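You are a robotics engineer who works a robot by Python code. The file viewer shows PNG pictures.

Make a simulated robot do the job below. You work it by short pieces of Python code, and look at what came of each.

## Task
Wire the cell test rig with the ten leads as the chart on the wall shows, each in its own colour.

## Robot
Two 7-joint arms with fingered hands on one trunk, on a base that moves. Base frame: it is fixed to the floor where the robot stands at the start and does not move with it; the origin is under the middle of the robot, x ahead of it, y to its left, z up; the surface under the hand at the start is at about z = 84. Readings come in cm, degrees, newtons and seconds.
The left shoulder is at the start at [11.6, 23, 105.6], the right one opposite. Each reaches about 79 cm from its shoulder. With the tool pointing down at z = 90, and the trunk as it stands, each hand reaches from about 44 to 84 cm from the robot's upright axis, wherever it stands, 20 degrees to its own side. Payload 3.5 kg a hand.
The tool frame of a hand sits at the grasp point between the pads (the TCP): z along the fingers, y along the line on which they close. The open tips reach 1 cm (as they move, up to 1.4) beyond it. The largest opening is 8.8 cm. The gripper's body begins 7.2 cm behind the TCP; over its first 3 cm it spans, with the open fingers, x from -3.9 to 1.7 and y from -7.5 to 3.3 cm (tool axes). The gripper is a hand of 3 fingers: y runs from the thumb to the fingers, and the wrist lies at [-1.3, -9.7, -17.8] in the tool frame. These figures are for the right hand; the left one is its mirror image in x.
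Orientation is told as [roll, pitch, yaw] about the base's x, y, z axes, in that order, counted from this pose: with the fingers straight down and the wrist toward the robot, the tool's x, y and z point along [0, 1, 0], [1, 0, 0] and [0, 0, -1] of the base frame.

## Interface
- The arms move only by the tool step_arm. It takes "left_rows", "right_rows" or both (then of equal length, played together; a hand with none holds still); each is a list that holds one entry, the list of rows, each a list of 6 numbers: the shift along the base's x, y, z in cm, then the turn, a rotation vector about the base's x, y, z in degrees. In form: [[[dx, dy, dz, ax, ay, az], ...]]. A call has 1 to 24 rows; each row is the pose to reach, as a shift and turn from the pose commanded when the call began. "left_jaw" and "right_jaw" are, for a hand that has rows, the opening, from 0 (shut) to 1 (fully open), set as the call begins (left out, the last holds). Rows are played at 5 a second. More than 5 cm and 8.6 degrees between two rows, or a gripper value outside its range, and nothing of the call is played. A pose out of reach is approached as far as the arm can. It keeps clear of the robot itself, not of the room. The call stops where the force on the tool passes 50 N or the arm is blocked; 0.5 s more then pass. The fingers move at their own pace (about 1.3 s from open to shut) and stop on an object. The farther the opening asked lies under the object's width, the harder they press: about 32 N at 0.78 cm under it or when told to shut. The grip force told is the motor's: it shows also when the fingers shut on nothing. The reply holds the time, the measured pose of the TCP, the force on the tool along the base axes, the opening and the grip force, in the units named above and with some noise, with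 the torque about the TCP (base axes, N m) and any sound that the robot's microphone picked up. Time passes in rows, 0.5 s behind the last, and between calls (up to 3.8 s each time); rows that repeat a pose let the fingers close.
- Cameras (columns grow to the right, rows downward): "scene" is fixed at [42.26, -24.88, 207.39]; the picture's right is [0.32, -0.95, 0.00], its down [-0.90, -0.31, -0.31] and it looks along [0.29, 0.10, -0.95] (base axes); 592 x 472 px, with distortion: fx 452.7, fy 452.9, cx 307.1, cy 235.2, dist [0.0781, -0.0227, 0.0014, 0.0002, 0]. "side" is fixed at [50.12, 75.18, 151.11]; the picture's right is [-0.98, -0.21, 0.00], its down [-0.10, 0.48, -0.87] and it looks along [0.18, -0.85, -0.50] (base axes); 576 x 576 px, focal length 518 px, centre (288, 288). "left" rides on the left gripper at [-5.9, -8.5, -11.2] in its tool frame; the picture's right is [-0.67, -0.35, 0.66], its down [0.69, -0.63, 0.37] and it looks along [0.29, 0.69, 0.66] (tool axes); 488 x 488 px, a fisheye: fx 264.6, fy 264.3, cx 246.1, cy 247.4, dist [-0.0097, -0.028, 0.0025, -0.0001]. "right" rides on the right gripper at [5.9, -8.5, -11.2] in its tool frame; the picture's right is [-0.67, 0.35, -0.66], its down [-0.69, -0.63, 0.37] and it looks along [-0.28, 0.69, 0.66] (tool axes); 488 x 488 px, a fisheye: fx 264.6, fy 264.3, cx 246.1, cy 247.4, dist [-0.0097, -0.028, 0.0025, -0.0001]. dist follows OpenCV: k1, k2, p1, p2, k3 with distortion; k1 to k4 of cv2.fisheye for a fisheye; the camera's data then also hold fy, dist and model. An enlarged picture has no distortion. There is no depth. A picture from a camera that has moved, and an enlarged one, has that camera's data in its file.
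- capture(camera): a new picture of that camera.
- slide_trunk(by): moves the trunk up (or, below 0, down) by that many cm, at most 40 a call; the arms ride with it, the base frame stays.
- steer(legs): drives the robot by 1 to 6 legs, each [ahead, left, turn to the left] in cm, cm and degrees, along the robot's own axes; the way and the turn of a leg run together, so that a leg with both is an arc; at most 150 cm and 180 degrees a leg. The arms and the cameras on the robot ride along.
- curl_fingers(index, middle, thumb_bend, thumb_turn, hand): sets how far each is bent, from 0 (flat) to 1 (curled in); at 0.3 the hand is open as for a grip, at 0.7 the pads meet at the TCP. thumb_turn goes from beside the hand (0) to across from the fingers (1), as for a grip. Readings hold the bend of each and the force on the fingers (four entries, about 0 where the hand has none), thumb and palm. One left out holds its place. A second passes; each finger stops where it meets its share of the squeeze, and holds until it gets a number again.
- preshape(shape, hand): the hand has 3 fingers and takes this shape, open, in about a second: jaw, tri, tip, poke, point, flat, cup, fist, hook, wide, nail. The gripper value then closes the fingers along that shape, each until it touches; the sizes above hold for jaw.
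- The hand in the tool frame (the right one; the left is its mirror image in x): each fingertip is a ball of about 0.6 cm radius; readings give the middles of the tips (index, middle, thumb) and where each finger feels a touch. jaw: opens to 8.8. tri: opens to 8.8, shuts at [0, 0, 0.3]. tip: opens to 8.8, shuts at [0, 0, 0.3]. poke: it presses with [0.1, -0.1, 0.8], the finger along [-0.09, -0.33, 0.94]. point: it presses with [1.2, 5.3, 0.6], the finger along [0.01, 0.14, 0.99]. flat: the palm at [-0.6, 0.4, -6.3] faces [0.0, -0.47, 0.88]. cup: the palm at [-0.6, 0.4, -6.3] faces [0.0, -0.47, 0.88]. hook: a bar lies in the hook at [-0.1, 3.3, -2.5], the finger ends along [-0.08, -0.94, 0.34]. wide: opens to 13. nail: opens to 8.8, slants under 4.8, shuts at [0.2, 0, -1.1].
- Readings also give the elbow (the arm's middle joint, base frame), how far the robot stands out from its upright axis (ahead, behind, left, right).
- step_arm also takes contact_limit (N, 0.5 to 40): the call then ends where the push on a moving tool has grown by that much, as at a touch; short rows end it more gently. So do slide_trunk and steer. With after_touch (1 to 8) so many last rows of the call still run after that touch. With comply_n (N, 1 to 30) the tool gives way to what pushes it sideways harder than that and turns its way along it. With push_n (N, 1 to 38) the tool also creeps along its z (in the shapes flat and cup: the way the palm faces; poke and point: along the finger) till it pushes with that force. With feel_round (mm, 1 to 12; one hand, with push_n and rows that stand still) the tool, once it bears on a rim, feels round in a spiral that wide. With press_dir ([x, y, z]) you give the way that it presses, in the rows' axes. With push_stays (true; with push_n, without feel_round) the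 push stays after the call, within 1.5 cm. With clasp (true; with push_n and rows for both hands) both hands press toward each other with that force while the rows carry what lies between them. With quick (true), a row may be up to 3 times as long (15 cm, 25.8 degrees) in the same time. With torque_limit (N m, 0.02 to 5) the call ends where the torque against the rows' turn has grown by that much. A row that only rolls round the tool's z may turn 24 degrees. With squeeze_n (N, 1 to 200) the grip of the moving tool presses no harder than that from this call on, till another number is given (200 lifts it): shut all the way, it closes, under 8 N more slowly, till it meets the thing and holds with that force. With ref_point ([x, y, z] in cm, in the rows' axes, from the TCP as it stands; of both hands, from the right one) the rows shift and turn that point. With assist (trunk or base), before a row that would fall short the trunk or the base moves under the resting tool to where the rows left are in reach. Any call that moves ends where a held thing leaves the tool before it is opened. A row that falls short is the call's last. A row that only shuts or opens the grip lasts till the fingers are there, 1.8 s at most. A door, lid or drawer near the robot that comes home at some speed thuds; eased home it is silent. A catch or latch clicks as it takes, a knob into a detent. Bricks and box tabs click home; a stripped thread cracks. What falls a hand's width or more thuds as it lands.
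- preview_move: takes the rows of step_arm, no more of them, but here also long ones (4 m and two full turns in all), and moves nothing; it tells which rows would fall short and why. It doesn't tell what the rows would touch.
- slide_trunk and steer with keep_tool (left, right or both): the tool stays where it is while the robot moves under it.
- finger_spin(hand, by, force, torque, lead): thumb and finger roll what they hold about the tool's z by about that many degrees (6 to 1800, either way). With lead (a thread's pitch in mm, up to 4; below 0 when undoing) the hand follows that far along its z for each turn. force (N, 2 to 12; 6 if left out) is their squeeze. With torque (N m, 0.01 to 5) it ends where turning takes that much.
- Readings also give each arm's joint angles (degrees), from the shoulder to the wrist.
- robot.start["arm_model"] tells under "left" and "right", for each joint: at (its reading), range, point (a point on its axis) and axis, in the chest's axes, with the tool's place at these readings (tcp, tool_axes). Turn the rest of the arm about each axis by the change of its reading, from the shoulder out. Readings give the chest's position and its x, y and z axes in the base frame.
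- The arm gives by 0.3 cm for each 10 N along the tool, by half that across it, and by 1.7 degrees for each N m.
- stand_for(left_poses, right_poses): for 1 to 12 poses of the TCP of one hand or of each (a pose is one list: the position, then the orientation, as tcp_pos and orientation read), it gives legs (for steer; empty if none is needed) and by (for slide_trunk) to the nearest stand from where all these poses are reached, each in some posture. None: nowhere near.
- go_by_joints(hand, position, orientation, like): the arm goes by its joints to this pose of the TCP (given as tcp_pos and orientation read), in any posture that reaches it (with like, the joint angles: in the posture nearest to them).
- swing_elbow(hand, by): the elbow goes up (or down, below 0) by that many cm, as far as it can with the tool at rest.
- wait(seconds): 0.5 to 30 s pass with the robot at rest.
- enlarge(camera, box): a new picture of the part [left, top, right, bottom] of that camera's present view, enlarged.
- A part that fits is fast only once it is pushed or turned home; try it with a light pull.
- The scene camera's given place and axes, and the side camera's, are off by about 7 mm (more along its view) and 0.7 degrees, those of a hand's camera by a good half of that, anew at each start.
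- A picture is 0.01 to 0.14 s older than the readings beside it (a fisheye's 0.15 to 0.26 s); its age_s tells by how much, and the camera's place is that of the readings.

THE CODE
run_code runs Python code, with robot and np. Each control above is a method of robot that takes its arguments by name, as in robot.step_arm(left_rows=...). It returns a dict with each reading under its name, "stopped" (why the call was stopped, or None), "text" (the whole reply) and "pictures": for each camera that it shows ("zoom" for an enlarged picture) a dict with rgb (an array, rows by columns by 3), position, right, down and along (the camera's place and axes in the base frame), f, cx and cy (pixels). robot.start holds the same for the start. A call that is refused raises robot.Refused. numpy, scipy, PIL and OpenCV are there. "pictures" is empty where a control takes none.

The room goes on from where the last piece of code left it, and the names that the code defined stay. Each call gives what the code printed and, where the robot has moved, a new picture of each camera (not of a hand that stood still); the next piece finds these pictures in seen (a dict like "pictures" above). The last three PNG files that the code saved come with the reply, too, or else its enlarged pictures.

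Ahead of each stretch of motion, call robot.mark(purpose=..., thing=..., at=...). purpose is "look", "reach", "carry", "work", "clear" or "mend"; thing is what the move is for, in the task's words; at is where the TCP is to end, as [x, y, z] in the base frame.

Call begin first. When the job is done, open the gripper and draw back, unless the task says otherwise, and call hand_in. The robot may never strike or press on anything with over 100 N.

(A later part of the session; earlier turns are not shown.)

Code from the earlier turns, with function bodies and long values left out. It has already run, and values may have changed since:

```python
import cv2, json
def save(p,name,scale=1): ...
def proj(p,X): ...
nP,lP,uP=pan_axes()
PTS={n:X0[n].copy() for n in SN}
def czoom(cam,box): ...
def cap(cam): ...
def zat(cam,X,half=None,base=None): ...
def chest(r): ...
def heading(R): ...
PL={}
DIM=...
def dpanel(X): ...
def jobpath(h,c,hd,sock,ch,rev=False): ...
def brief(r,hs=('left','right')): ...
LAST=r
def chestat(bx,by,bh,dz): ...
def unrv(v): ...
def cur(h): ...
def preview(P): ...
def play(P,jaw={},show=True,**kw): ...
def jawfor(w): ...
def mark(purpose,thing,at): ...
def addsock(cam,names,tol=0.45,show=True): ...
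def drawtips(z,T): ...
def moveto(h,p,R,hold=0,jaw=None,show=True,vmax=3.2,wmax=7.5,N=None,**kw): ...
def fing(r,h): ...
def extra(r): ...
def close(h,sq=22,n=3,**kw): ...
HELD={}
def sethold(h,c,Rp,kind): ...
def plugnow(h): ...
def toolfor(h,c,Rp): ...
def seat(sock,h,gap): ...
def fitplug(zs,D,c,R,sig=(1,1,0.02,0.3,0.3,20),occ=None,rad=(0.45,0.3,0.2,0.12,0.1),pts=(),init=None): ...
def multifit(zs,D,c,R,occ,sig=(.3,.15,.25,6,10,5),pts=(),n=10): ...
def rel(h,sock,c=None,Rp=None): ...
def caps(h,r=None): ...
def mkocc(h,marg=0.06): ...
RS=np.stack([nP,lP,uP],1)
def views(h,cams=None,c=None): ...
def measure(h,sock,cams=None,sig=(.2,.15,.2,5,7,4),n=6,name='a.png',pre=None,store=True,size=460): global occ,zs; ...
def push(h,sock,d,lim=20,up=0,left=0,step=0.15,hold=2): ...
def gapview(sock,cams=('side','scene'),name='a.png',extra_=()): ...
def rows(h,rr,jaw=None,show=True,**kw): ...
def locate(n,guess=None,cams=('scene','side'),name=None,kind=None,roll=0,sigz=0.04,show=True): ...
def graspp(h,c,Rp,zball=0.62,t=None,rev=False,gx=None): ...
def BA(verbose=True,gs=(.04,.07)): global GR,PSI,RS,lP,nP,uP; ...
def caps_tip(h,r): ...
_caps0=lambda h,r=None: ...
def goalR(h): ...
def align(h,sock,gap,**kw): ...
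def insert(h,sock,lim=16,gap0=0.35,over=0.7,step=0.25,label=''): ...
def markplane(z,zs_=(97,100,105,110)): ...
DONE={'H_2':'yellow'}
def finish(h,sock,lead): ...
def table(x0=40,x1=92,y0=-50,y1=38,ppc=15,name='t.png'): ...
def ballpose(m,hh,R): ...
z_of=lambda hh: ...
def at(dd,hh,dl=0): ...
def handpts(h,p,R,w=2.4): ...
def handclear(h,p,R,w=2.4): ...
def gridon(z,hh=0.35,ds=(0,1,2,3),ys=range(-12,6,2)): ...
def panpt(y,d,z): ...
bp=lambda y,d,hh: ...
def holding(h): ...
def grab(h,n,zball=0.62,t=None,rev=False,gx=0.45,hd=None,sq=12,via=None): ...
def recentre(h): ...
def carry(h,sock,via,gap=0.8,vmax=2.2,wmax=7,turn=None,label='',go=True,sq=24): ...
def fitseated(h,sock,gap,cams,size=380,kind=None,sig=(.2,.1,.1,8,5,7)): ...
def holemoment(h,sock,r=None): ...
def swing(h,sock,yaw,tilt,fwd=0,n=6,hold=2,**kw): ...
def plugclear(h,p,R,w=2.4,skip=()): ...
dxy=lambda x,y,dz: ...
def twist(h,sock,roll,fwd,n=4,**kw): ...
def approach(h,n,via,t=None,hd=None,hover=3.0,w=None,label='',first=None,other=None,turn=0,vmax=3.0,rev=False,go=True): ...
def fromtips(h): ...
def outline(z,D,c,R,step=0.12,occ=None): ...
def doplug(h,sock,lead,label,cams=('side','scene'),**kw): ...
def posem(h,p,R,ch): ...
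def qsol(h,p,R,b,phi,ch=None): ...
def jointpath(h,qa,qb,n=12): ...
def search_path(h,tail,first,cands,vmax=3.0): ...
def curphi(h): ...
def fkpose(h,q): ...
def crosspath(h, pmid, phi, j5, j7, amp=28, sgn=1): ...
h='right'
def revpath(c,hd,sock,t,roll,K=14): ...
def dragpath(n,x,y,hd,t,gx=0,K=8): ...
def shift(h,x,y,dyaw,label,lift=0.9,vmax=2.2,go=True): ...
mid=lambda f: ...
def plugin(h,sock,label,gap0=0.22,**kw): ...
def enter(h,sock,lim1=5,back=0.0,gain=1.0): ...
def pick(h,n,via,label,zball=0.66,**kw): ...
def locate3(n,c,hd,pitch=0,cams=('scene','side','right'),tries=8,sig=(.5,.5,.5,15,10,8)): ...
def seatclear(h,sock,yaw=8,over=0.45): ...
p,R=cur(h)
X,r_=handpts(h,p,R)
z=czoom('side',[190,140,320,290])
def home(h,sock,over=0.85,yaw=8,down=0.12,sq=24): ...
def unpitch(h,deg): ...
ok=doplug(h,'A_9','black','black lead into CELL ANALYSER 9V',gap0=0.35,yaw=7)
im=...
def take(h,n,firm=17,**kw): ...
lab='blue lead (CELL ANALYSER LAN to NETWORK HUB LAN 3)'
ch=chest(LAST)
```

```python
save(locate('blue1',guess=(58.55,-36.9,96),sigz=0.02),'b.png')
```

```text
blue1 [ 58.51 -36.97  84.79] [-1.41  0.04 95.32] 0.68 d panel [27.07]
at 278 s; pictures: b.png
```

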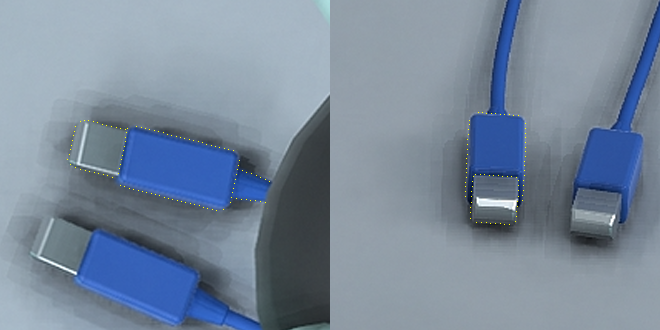

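```python
if pick(h,'blue1',[((70,-24,100),0.45)],lab,w=2.2):
    if carry(h,'H_3',via=[((62,-37,90.5),0.2),((76,-38.6,90),0.9)],label=lab,sq=17):
        fromtips(h); measure(h,'H_3',cams=[h,'side','scene'],size=420,sig=(.3,.15,.2,4,8,5),n=8)
```

```text
17 every row is in reach | clear 5.2 6.6 at grasp 11.9 9.0
t 282.4 stopped: None
  right [ 58.45 -37.45  87.96] [ -30.2    0.1 -174.8] F [-0.2  0.8  0.1] w 2.16 g 0.0 q [ 79.  83. -99.  86. -81. 112. -41.]
blue1 [ 58.49 -36.98  84.79] [-0.66  0.16 94.73] 0.63 d panel [27.09]
t 284.1 stopped: None
  right [ 58.59 -37.6   85.1 ] [ -29.8   -0.1 -175.3] F [ 0.6 -0.2  0.7] w 2.15 g 0.1 q [ 76.  80. -99.  83. -80. 109. -41.]
  tips [[0.02, 1.67, 0.29], [-0.67, -0.3, -3.87], [0.05, -1.65, 0.29]] ff [0.8, 0.0, 0.0, 0.0, 0.0, 0.1] M [0.0, 0.01, 0.0] | base z [84.84 88.79 84.82]
  off by [-0.04  0.03 -0.02]
t 285.7 stopped: None
  right [ 58.58 -37.61  85.08] [ -29.8   -0.1 -175.3] F [ 0.8 -0.3 -0.1] w 1.33 g 12.3 q [ 76.  80. -99.  83. -80. 109. -40.]
  tips [[0.11, 1.07, 0.25], [-0.7, -0.33, -4.52], [0.05, -1.06, 0.14]] ff [11.1, 0.0, 0.1, 0.0, 11.1, 0.1] M [-0.01, 0.01, 0.0] | base z [84.81 89.35 84.93]
  holding: True span 2.13 skew x,z [0.06 0.11]
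  holding: True span 2.11 skew x,z [-0.02  0.11]
19 every row is in reach hand clear 3.2
t 290.3 stopped: None
  right [ 81.78 -38.73  88.45] [-29.7  -1.9  96.8] F [ 0.1  0.  -0.4] w 1.08 g 17.3 q [ 72.  72. -86.  55. -38.  65.  30.]
  tips [[0.03, 1.12, 0.3], [-0.71, -0.22, -4.96], [0.02, -1.02, 0.18]] ff [14.7, 0.0, 0.1, 0.0, 14.7, 0.1] M [-0.03, 0.01, 0.05] | base z [88.21 93.1  88.25]
  holding: True span 2.14 skew x,z [0.01 0.12]
   fits [(np.float64(0.74), [-0.21, 0.15, 0.02, -0.05, -2.14, 3.14]), (np.float64(0.74), [-0.21, 0.15, 0.02, 0.2, -2.17, 3.14]), (np.float64(0.74), [-0.21, 0.15, 0.02, -0.05, -2.08, 3.05])]
  tip to H_3 (in,left,up) [-0.88  0.27  0.12] plug roll/pitch(down+)/yaw [-0.74 -1.98  2.88]
at 290 s; pictures: scene, right, side, b.png, a.png
```

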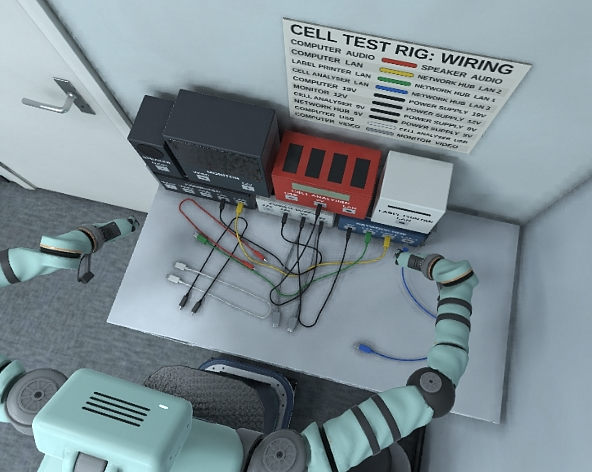

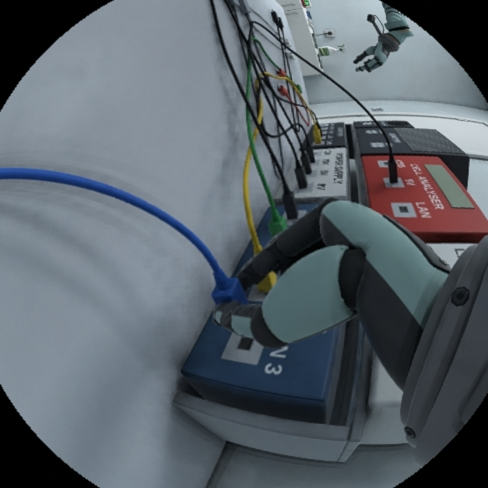

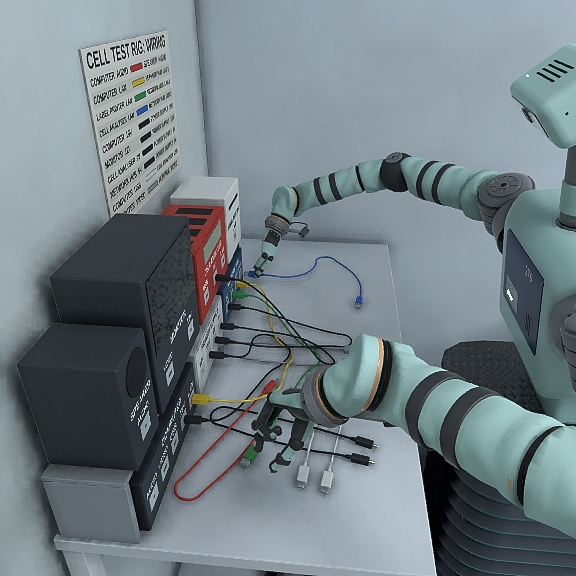

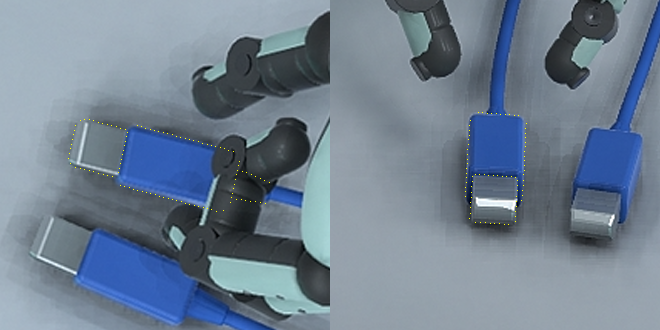

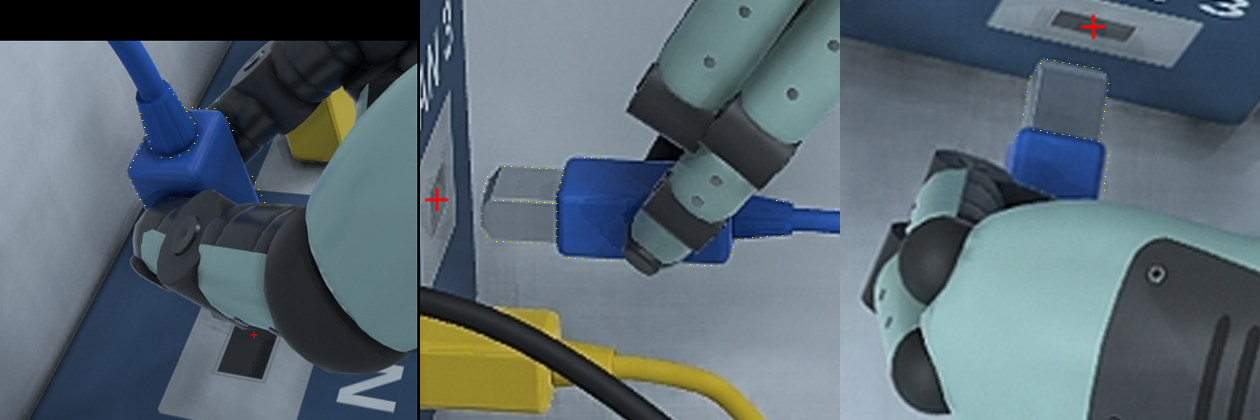

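```python
print(seatclear(h,'H_3'))
ok=doplug(h,'H_3','blue','blue lead into NETWORK HUB LAN 3',gap0=0.35)
if ok: im=table(x0=42,x1=92,y0=-68,y1=5,ppc=14)
else: measure(h,'H_3',cams=[h,'side','scene'],size=420,sig=(.2,.15,.2,4,5,4),n=8,store=False,name='b.png')
```

```text
[ 2.9  1.7  4.7 11.2]
  tip to H_3 (in,left,up) [-0.53 -0.1   0.  ] plug roll/pitch(down+)/yaw [-0.08  0.    0.25]
  tip to H_3 (in,left,up) [0.6  0.08 0.01] plug roll/pitch(down+)/yaw [-0.08 -0.1   0.24]
  entry F [ 0.14 -0.62 -0.3 ] stopped in row 7 (right hand): the force on the tool changed by as much as was asked; the commanded pose now lies on the row's line, as far along as the tool got
  tip to H_3 (in,left,up) [0.6  0.08 0.01] plug roll/pitch(down+)/yaw [-0.08 -0.1   0.24]
t 296.0 stopped: None
  right [ 84.43 -38.75  88.49] [-27.7  -2.6 101.9] F [-16.9   1.6  -0.5] w 1.04 g 24.0 q [ 76.  49. -90.  10. -48.  99.  10.]
  > heard: snap
  F in panel axes [-16.66   3.28  -0.5 ]
  tips [[0.07, 1.08, 0.27], [-0.71, -0.22, -4.96], [0.48, -0.92, 0.17]] ff [25.5, 0.1, 0.0, 0.0, 22.3, 0.0] M [-0.07, 0.02, 0.08] | base z [88.27 93.2  88.08]
  tip to H_3 (in,left,up) [1.7  0.28 0.05] plug roll/pitch(down+)/yaw [ 0.02 -0.    8.05]
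  moment at hole [-7.64 -3.4  -2.83]
SNAP
  pull [ 8.01 -0.3   0.  ] moved [-0.42  0.07 -0.09]
t 299.7 stopped: None
  right [ 83.66 -38.52  88.43] [-27.9  -2.5 101.7] F [0.2 0.1 0.5] w 3.05 g 0.1 q [ 74.  60. -86.  33. -46.  85.  20.]
at 300 s; pictures: scene, right, side, a.png, t.png
```

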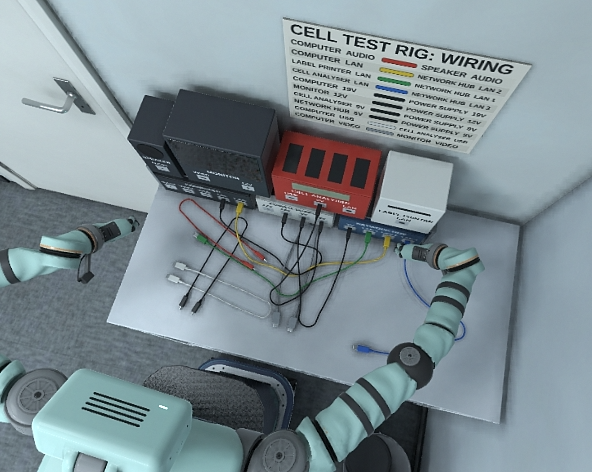

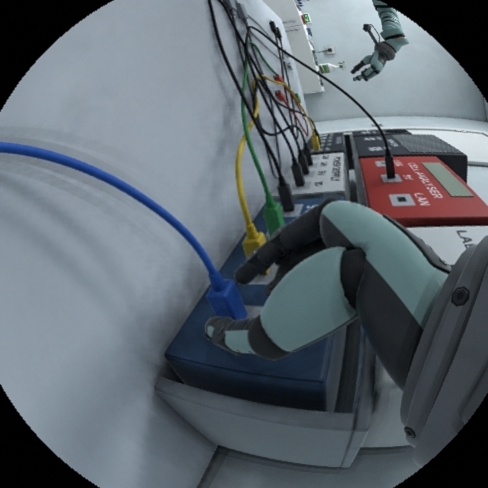

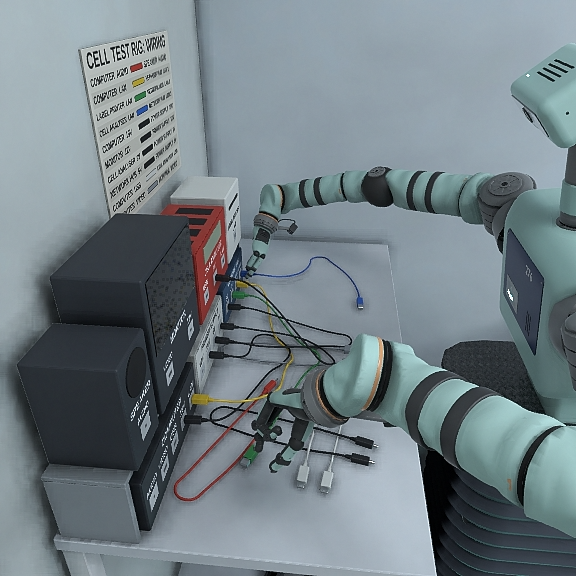

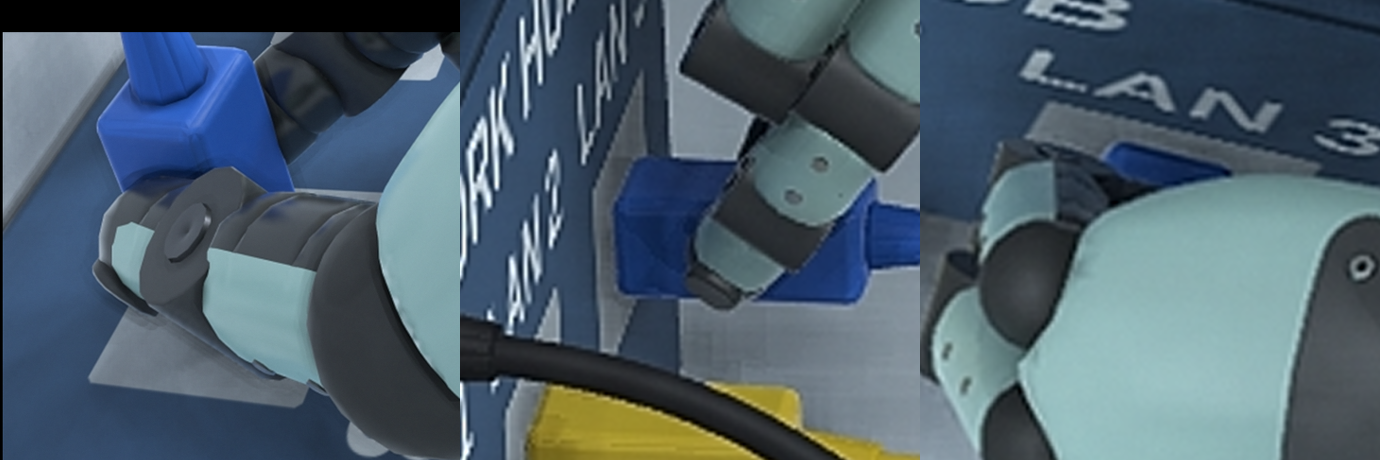

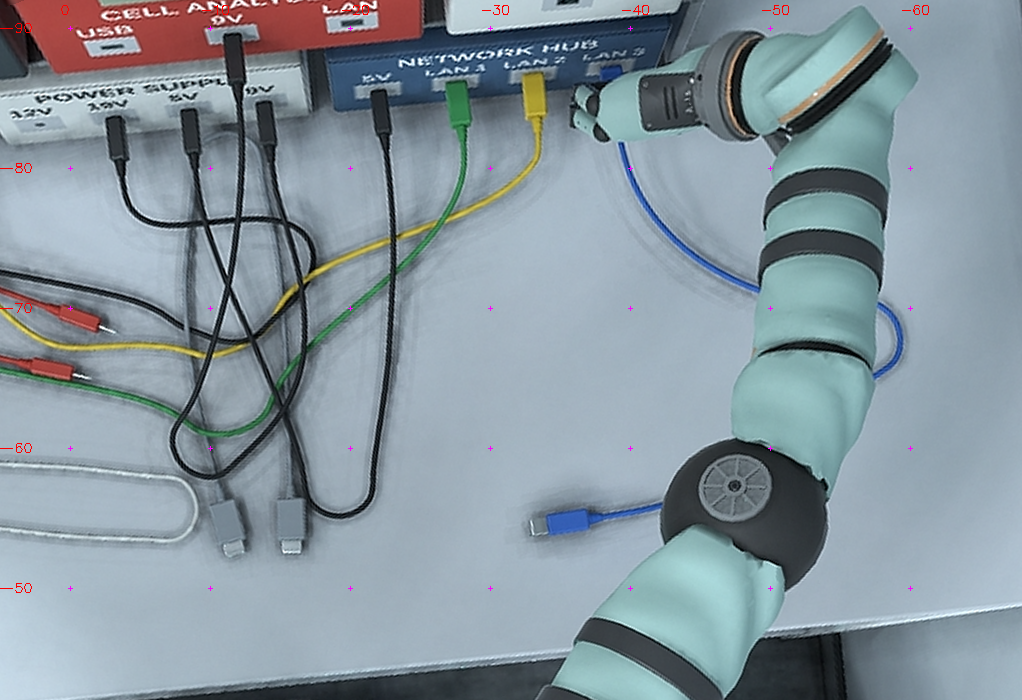

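```python
save(locate('blue2',guess=(54.7,-35.6,98),sigz=0.02),'c.png')
if pick(h,'blue2',[((68,-36,93),0.5)],lab):
    save(gapview('H_3',('side','scene')),'c.png')
    if carry(h,'A_LAN',via=[((57.5,-33,92),0.15),((73,-22.5,101),0.9)],label=lab,sq=17):
        fromtips(h); measure(h,'A_LAN',cams=[h,'side','scene'],size=420,sig=(.3,.15,.2,4,8,5),n=8); print(seatclear(h,'A_LAN'))
```

```text
blue2 [ 54.66 -35.55  84.79] [-1.92 -0.34 98.57] 0.66 d panel [30.76]
17 every row is in reach | clear 5.7 6.4 at grasp 15.2 9.0
t 303.8 stopped: None
  right [ 54.72 -36.22  88.06] [ -30.4   -0.2 -171.3] F [ 0.  -0.1  0. ] w 3.05 g 0.0 q [ 78.  88. -97.  97. -82. 109. -36.]
blue2 [ 54.64 -35.56  84.78] [-1.36 -0.23 98.14] 0.58 d panel [30.78]
t 305.8 stopped: None
  right [ 54.68 -36.21  85.13] [ -30.     0.2 -171.8] F [ 0.3  0.3 -0.5] w 3.05 g 0.2 q [ 75.  86. -97.  95. -81. 104. -35.]
  tips [[-0.02, 2.1, 0.33], [-0.79, -0.33, -4.06], [-0.01, -1.93, 0.2]] ff [0.1, 0.1, 0.0, 0.0, 0.0, 0.0] M [-0.04, 0.0, -0.04] | base z [84.85 89.04 84.97]
  off by [ 0.05  0.07 -0.05]
t 307.5 stopped: None
  right [ 54.69 -36.22  85.13] [ -30.     0.2 -171.8] F [ 0.2 -0.2  0.2] w 1.3 g 11.4 q [ 75.  86. -97.  95. -81. 104. -35.]
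  tips [[-0.02, 1.14, 0.29], [-0.72, -0.3, -4.25], [0.04, -1.09, 0.23]] ff [9.4, 0.0, 0.1, 0.0, 9.5, 0.1] M [0.01, -0.01, -0.02] | base z [84.88 89.17 84.91]
  holding: True span 2.23 skew x,z [-0.06  0.06]
  holding: True span 2.07 skew x,z [-0.01  0.13]
21 every row is in reach hand clear 3.3
t 312.6 stopped: None
  right [ 80.09 -21.28 101.12] [-29.5  -2.   97.3] F [ 0.8 -0.3 -0.3] w 1.18 g 17.0 q [ 90.  74. -84.  86. -58.  48.  78.]
  tips [[0.13, 1.09, 0.31], [-0.87, -0.19, -4.98], [0.05, -1.12, 0.19]] ff [15.6, 0.0, 0.1, 0.0, 15.6, 0.0] M [-0.01, 0.01, -0.03] | base z [100.82 105.87 100.89]
  holding: True span 2.21 skew x,z [0.08 0.12]
   fits [(np.float64(0.72), [-0.32, 0.18, -0.15, 1.5, -3.55, 2.15]), (np.float64(0.71), [-0.32, 0.18, -0.15, 1.44, -3.53, 2.14]), (np.float64(0.71), [-0.32, 0.18, -0.15, 1.37, -3.55, 2.18])]
  tip to A_LAN (in,left,up) [-0.87  0.32  0.14] plug roll/pitch(down+)/yaw [ 0.24 -2.99  3.51]
[2.7 1.2 3.1 9.5]
at 313 s; pictures: scene, right, side, b.png, c.png, a.png
```

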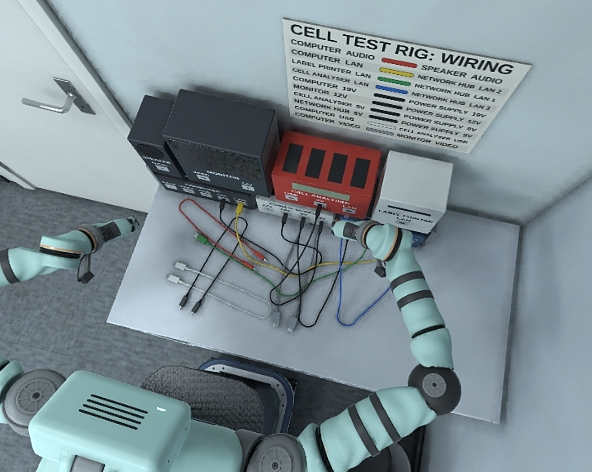

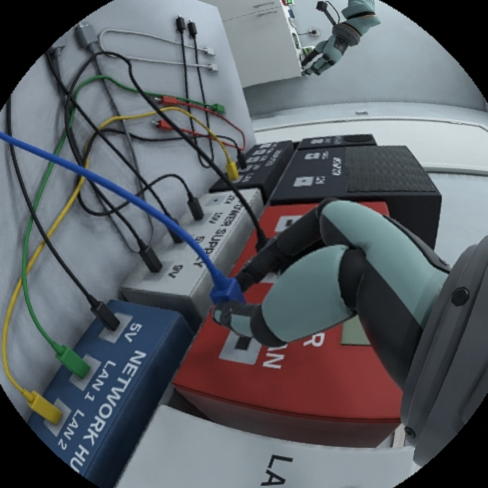

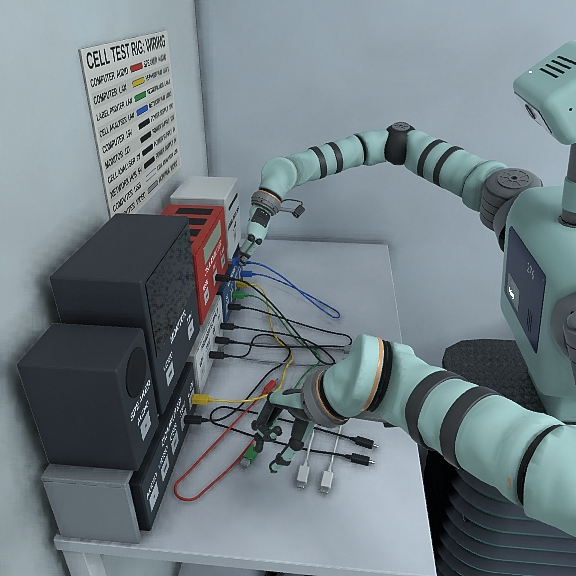

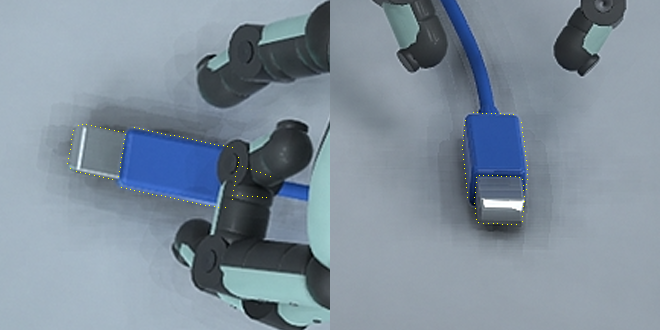

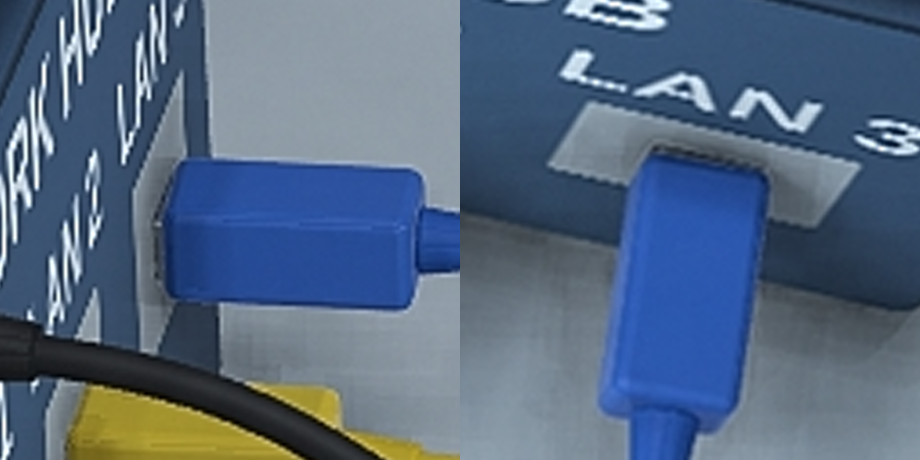

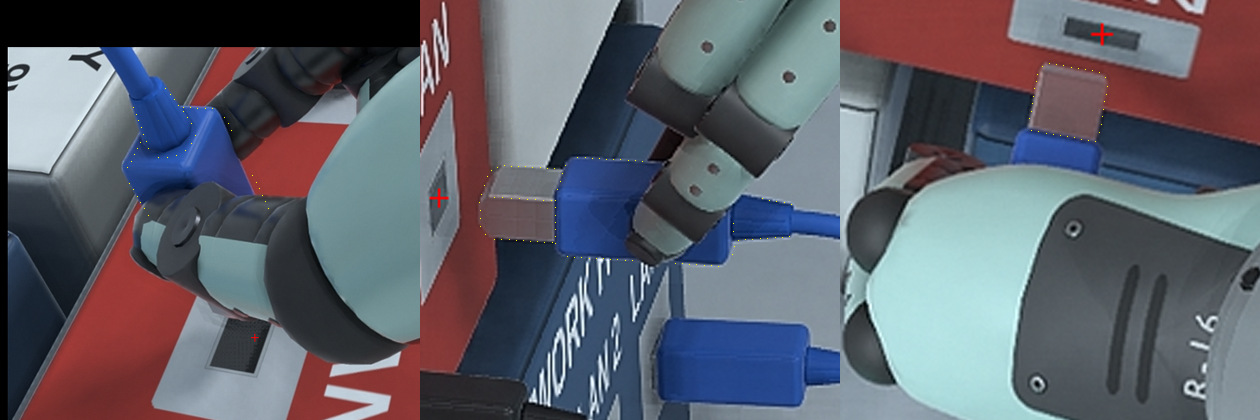

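```python
def finish(h,sock,lead):
    F=-(np.array(LAST[h+'_wrist_force'])@nP); d=0.053*(F+2.0); p_in=cur(h)[0]
    r=rows(h,[-nP*d*0.45,-nP*d*0.85,-nP*d,-nP*d,-nP*d],show=False); extra(r); print('  pull',np.array(r[h+'_wrist_force'])@RS,'moved',(cur(h)[0]-p_in)@RS)
    mark('clear',lead+' lead',cur(h)[0]-cur(h)[1][:,2]*4)
    r=rows(h,[[0,0,0]]*2,jaw=jawfor(DIM[HELD[h]['kind']]['w']+1.2),show=False); extra(r); brief(r,[h]); DONE[sock]=lead
ok=doplug(h,'A_LAN','blue','blue lead into CELL ANALYSER LAN',gap0=0.35)
if not ok: measure(h,'A_LAN',cams=[h,'side','scene'],size=420,sig=(.2,.15,.2,4,5,4),n=8,store=False,name='b.png')
```

```text
tip to A_LAN (in,left,up) [-0.51  0.04 -0.02] plug roll/pitch(down+)/yaw [-0.18 -0.48 -0.  ]
  tip to A_LAN (in,left,up) [0.61 0.09 0.04] plug roll/pitch(down+)/yaw [-0.38 -0.57 -0.  ]
  entry F [-0.87  0.39 -0.6 ] stopped in row 7 (right hand): the force on the tool changed by as much as was asked; the commanded pose now lies on the row's line, as far along as the tool got
  tip to A_LAN (in,left,up) [0.61 0.09 0.04] plug roll/pitch(down+)/yaw [-0.38 -0.57 -0.  ]
t 318.6 stopped: None
  right [ 82.54 -21.2  101.15] [-26.5  -1.4 101.6] F [-13.7  -1.2   0.6] w 1.14 g 23.5 q [ 90.  66. -84.  70. -57.  62.  65.]
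  > heard: snap
  F in panel axes [-13.75   0.17   0.6 ]
  tips [[0.13, 1.09, 0.31], [-0.87, -0.19, -4.98], [0.48, -0.91, 0.22]] ff [24.2, 0.0, 0.1, 0.0, 23.9, 0.0] M [-0.02, 0.04, 0.03] | base z [100.84 105.99 100.72]
  tip to A_LAN (in,left,up) [1.51 0.39 0.  ] plug roll/pitch(down+)/yaw [-0.26  0.02  7.91]
  moment at hole [-1.79 -1.8   0.13]
SNAP
  pull [-1.36  3.45  0.  ] moved [-0.26 -0.19  0.01]
t 321.9 stopped: None
  right [ 82.24 -21.6  101.05] [-26.7  -1.3 101.5] F [ 0.2 -0.1  0.6] w 2.94 g 0.1 q [ 90.  68. -84.  73. -58.  61.  66.]
at 322 s; pictures: scene, right, side, a.png
```

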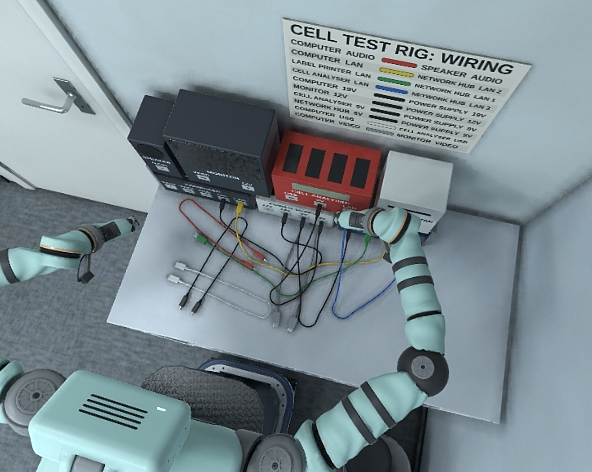

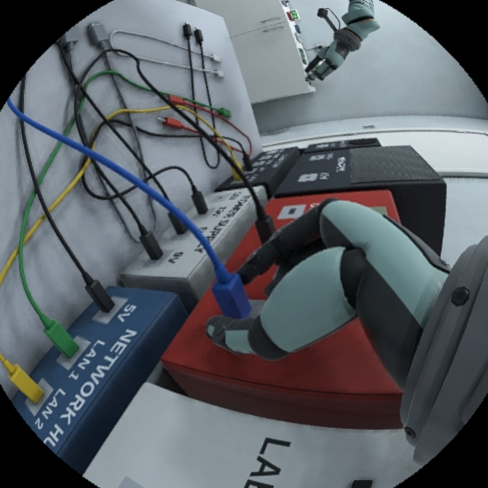

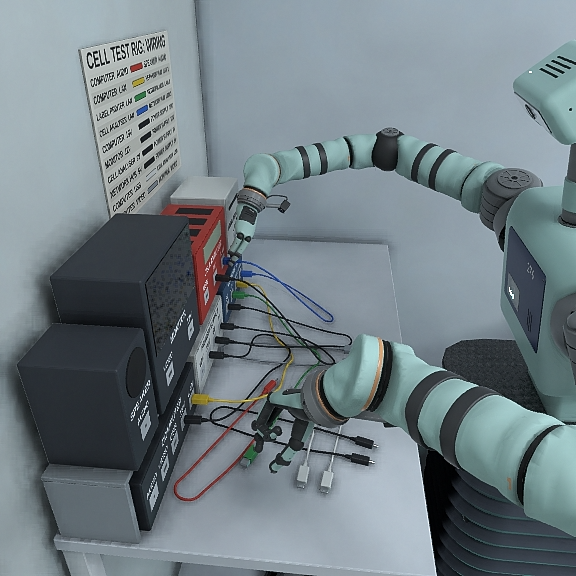

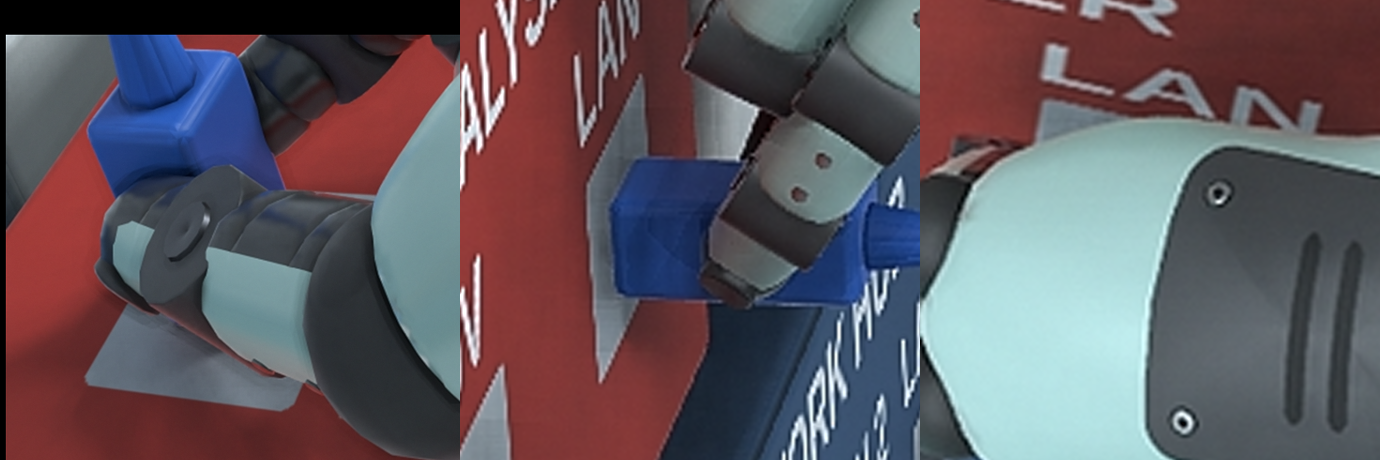

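```python
def gaps(socks,cam='side',size=330,span=3.2,name='a.png',cols=4):
    ims=[]; b=cap(cam)
    for s in socks:
        z=zat(cam,PTS[s]-nP*0.5,base=b); u,v=proj(z,PTS[s]-nP*0.6)[0]; ppc=z['f']/np.linalg.norm(PTS[s]-z['position']); k=size/(span*ppc)
        im=cv2.warpAffine(z['rgb'],np.array([[k,0,size/2-k*u],[0,k,size/2-k*v]]),(size,size),flags=cv2.INTER_CUBIC); im=(255*(im/255.)**0.75).astype(np.uint8)
        cv2.putText(im,s,(5,22),cv2.FONT_HERSHEY_SIMPLEX,0.7,(255,255,0),2); ims.append(im)
    while len(ims)%cols: ims.append(np.zeros_like(ims[0]))
    save(np.vstack([np.hstack(ims[i:i+cols]) for i in range(0,len(ims),cols)]),name)
gaps(list(DONE))
```

```text
at 322 s; pictures: a.png
```

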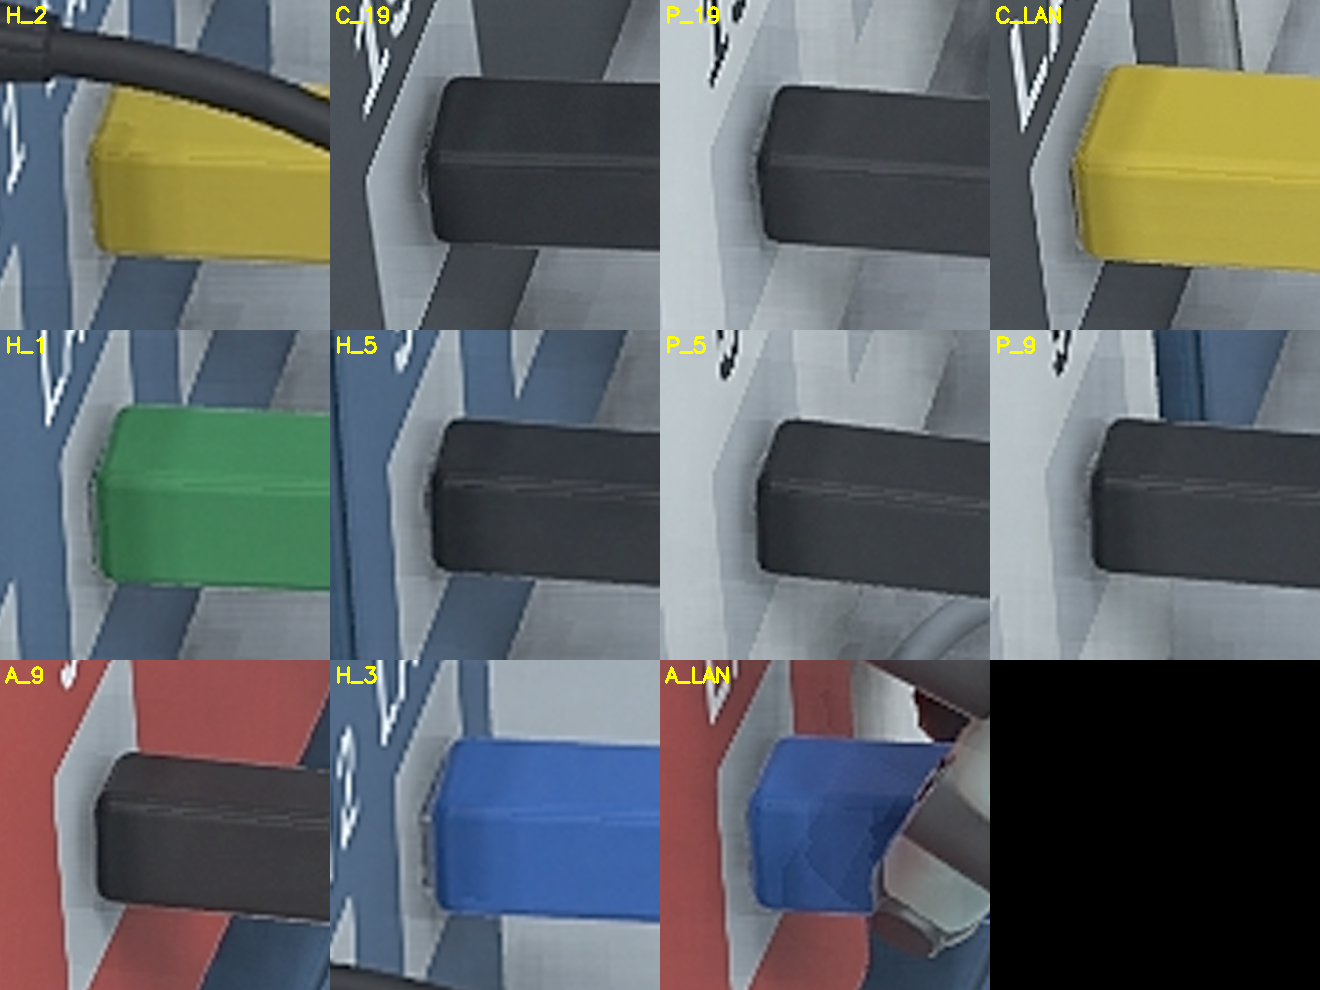

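```python
im=table(x0=42,x1=90,y0=-30,y1=36,ppc=18)
ims=[locate(n,guess=g,sigz=0.02) for n,g in [('green1',None),('red1',None),('red2',None),('white1',None),('white2',None),('kA1',None),('kA2',None),('grey1',(54.7,-11.3,-166)),('grey2',None)]]
ims.append(np.zeros_like(ims[0])); save(np.vstack([np.hstack(ims[i:i+2]) for i in range(0,10,2)]),'b.png')
```

```text
green1 [68.22 16.36 84.81] [-1.91  0.33 74.67] 0.61 d panel [12.08]
red1 [69.19 -0.79 84.72] [   1.47    1.24 -109.56] 0.84 d panel [12.83]
red2 [65.56  1.15 84.73] [   1.92    0.65 -101.89] 0.52 d panel [16.25]
white1 [59.14 18.76 84.64] [-1.36  0.06 90.16] 0.77 d panel [20.88]
white2 [55.26 18.99 84.61] [-1.63 -1.24 87.06] 0.75 d panel [24.72]
kA1 [50.47 13.92 84.74] [ -0.5    1.7  175.52] 0.7 d panel [29.99]
kA2 [50.06 10.08 84.74] [ -0.41   1.52 169.34] 0.75 d panel [30.78]
grey1 [ 54.65 -11.31  84.68] [  -0.23   -0.   -165.49] 0.36 d panel [28.35]
grey2 [ 54.86 -15.86  84.68] [   0.06    0.14 -178.59] 0.46 d panel [28.6]
at 322 s; pictures: t.png, b.png
```

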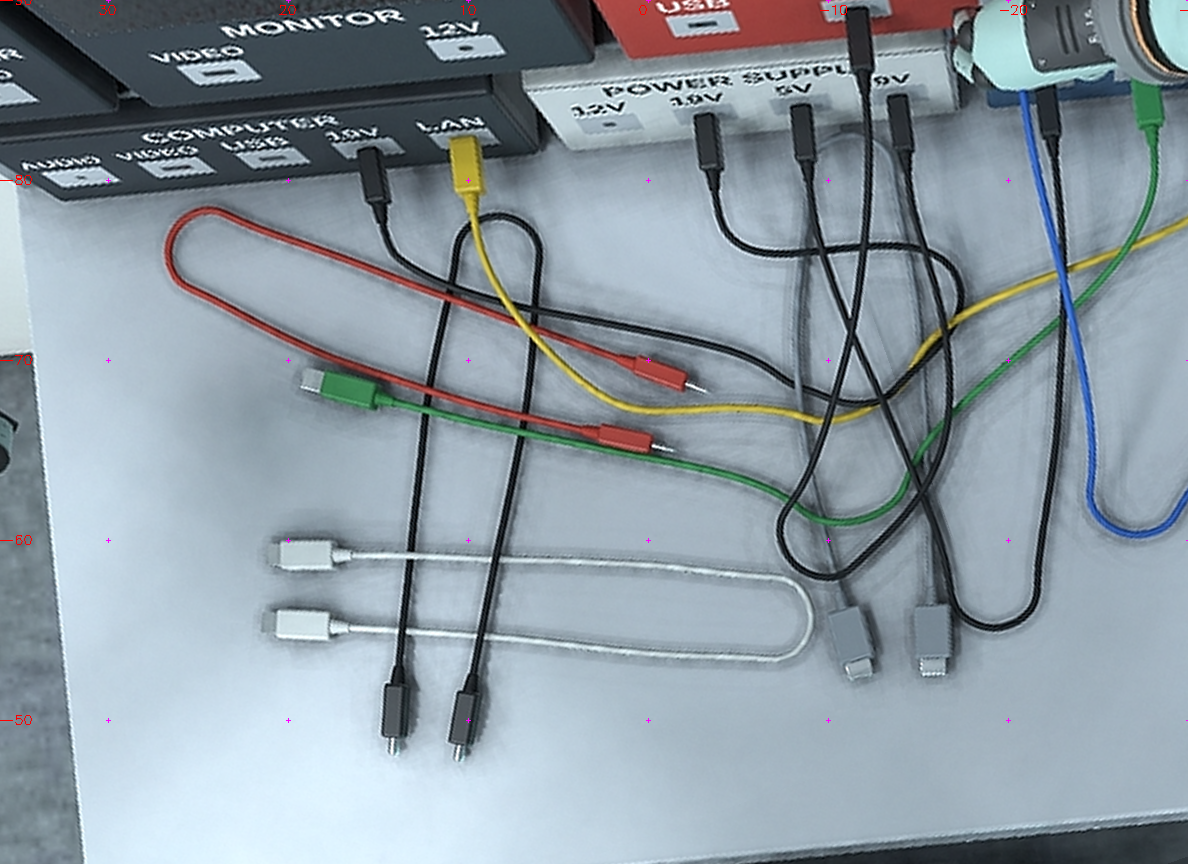

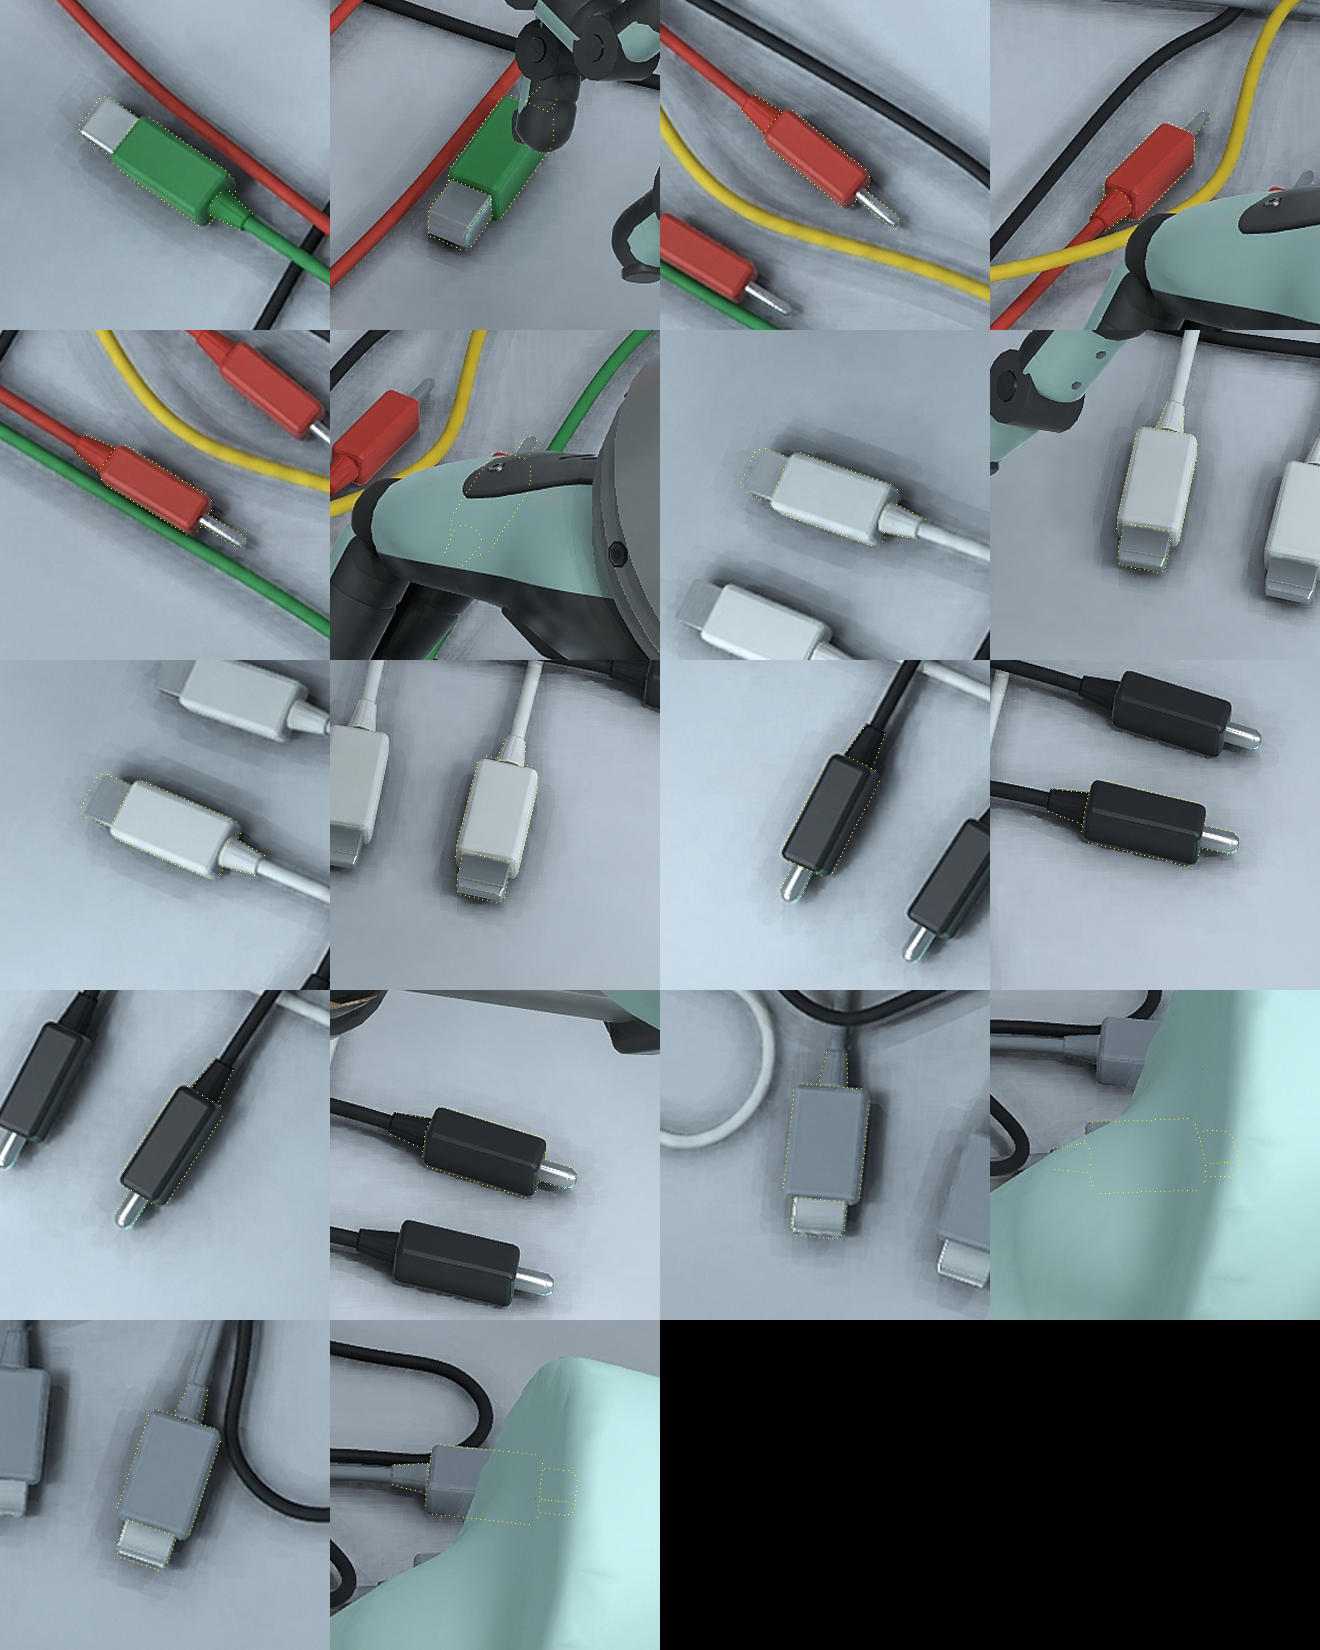

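```python
jobs=[('green1',['LP']),('white1',['C_USB','A_USB']),('white2',['C_USB','A_USB']),('grey1',['C_VID','M_VID']),('grey2',['C_VID','M_VID']),('red1',['C_AUD','SPK']),('red2',['C_AUD','SPK']),('kA1',['P_12','M_12']),('kA2',['P_12','M_12'])]
for dz in (10,5,2):
    ch=chestat(17.5,-3.13,5.7,dz); print('trunk',dz)
    for n,ss in jobs:
        for s in ss:
            o={}
            for hh in ('right','left'): o.update({k:v[0] for k,v in jobpath(hh,PL[n][0],heading(PL[n][1]),s,ch).items()})
            print('  ',n,s,o)
```

```text
trunk 10
   green1 LP {}
   white1 C_USB {'rA-': 22, 'rB-': 24, 'lA-': 11, 'lB-': 11}
   white1 A_USB {'rA-': 22, 'rB-': 24, 'lA-': 15, 'lB-': 3}
   white2 C_USB {'rA-': 28, 'rB-': 28, 'lA-': 5, 'lB-': 5}
   white2 A_USB {'rA-': 28, 'rB-': 31, 'lA-': 8, 'lB-': 3}
   grey1 C_VID {}
   grey1 M_VID {'rA+': 4, 'rB-': 37}
   grey2 C_VID {}
   grey2 M_VID {'rA+': 2, 'rB-': 39}
   red1 C_AUD {}
   red1 SPK {}
   red2 C_AUD {'lA+': 11, 'lB+': 31}
   red2 SPK {'lA+': 9, 'lB+': 31}
   kA1 P_12 {'lA-': 6, 'lB+': 38}
   kA1 M_12 {'lA-': 6, 'lB+': 38}
   kA2 P_12 {'rA-': 6, 'rB-': 14, 'lA-': 6, 'lB+': 37}
   kA2 M_12 {'rA-': 6, 'rB-': 14, 'lA-': 6, 'lB+': 37}
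trunk 5
   green1 LP {'rA-': 29, 'rB-': 36}
   white1 C_USB {'rA-': 27, 'rB-': 34, 'lA-': 3}
   white1 A_USB {'rA-': 27, 'rB-': 34, 'lA-': 8}
   white2 C_USB {'rA-': 31, 'rB-': 36}
   white2 A_USB {'rA-': 31, 'rB-': 38, 'lA-': 0}
   grey1 C_VID {'rA+': 0, 'rB-': 25, 'lA+': 5, 'lB+': 11}
   grey1 M_VID {'rA+': 0, 'rB-': 37, 'lA+': 0, 'lB+': 11}
   grey2 C_VID {'rB-': 25}
   grey2 M_VID {'rB-': 37}
   red1 C_AUD {}
   red1 SPK {}
   red2 C_AUD {'lA+': 5, 'lB+': 48}
   red2 SPK {'lB+': 48}
   kA1 P_12 {'rA-': 7, 'rB-': 8, 'lA-': 3, 'lB+': 34}
   kA1 M_12 {'rA-': 5, 'rB-': 8, 'lA-': 3, 'lB+': 34}
   kA2 P_12 {'rA-': 7, 'rB-': 22, 'lA-': 2, 'lB+': 36}
   kA2 M_12 {'rA-': 5, 'rB-': 22, 'lA-': 2, 'lB+': 36}
trunk 2
   green1 LP {'rA-': 25, 'rB-': 42}
   white1 C_USB {'rA-': 28, 'rB-': 36, 'lA-': 0}
   white1 A_USB {'rA-': 28, 'rB-': 38, 'lA-': 4}
   white2 C_USB {'rA-': 32, 'rB-': 36}
   white2 A_USB {'rA-': 32, 'rB-': 38}
   grey1 C_VID {'rB-': 30, 'lA+': 2, 'lB+': 16}
   grey1 M_VID {'rB-': 35, 'lB+': 16}
   grey2 C_VID {'rB-': 30}
   grey2 M_VID {'rB-': 32}
   red1 C_AUD {'lA+': 1, 'lB+': 28}
   red1 SPK {'lB+': 28}
   red2 C_AUD {'lB+': 46}
   red2 SPK {'lB+': 49}
   kA1 P_12 {'rA-': 11, 'rB-': 13, 'lA-': 0, 'lB+': 29}
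   kA1 M_12 {'rA-': 5, 'rB-': 13, 'lA-': 0, 'lB+': 29}
   kA2 P_12 {'rA-': 9, 'rB-': 26, 'lB+': 32}
   kA2 M_12 {'rA-': 5, 'rB-': 26, 'lB+': 32}
at 322 s; pictures: none, as the robot has not moved
```

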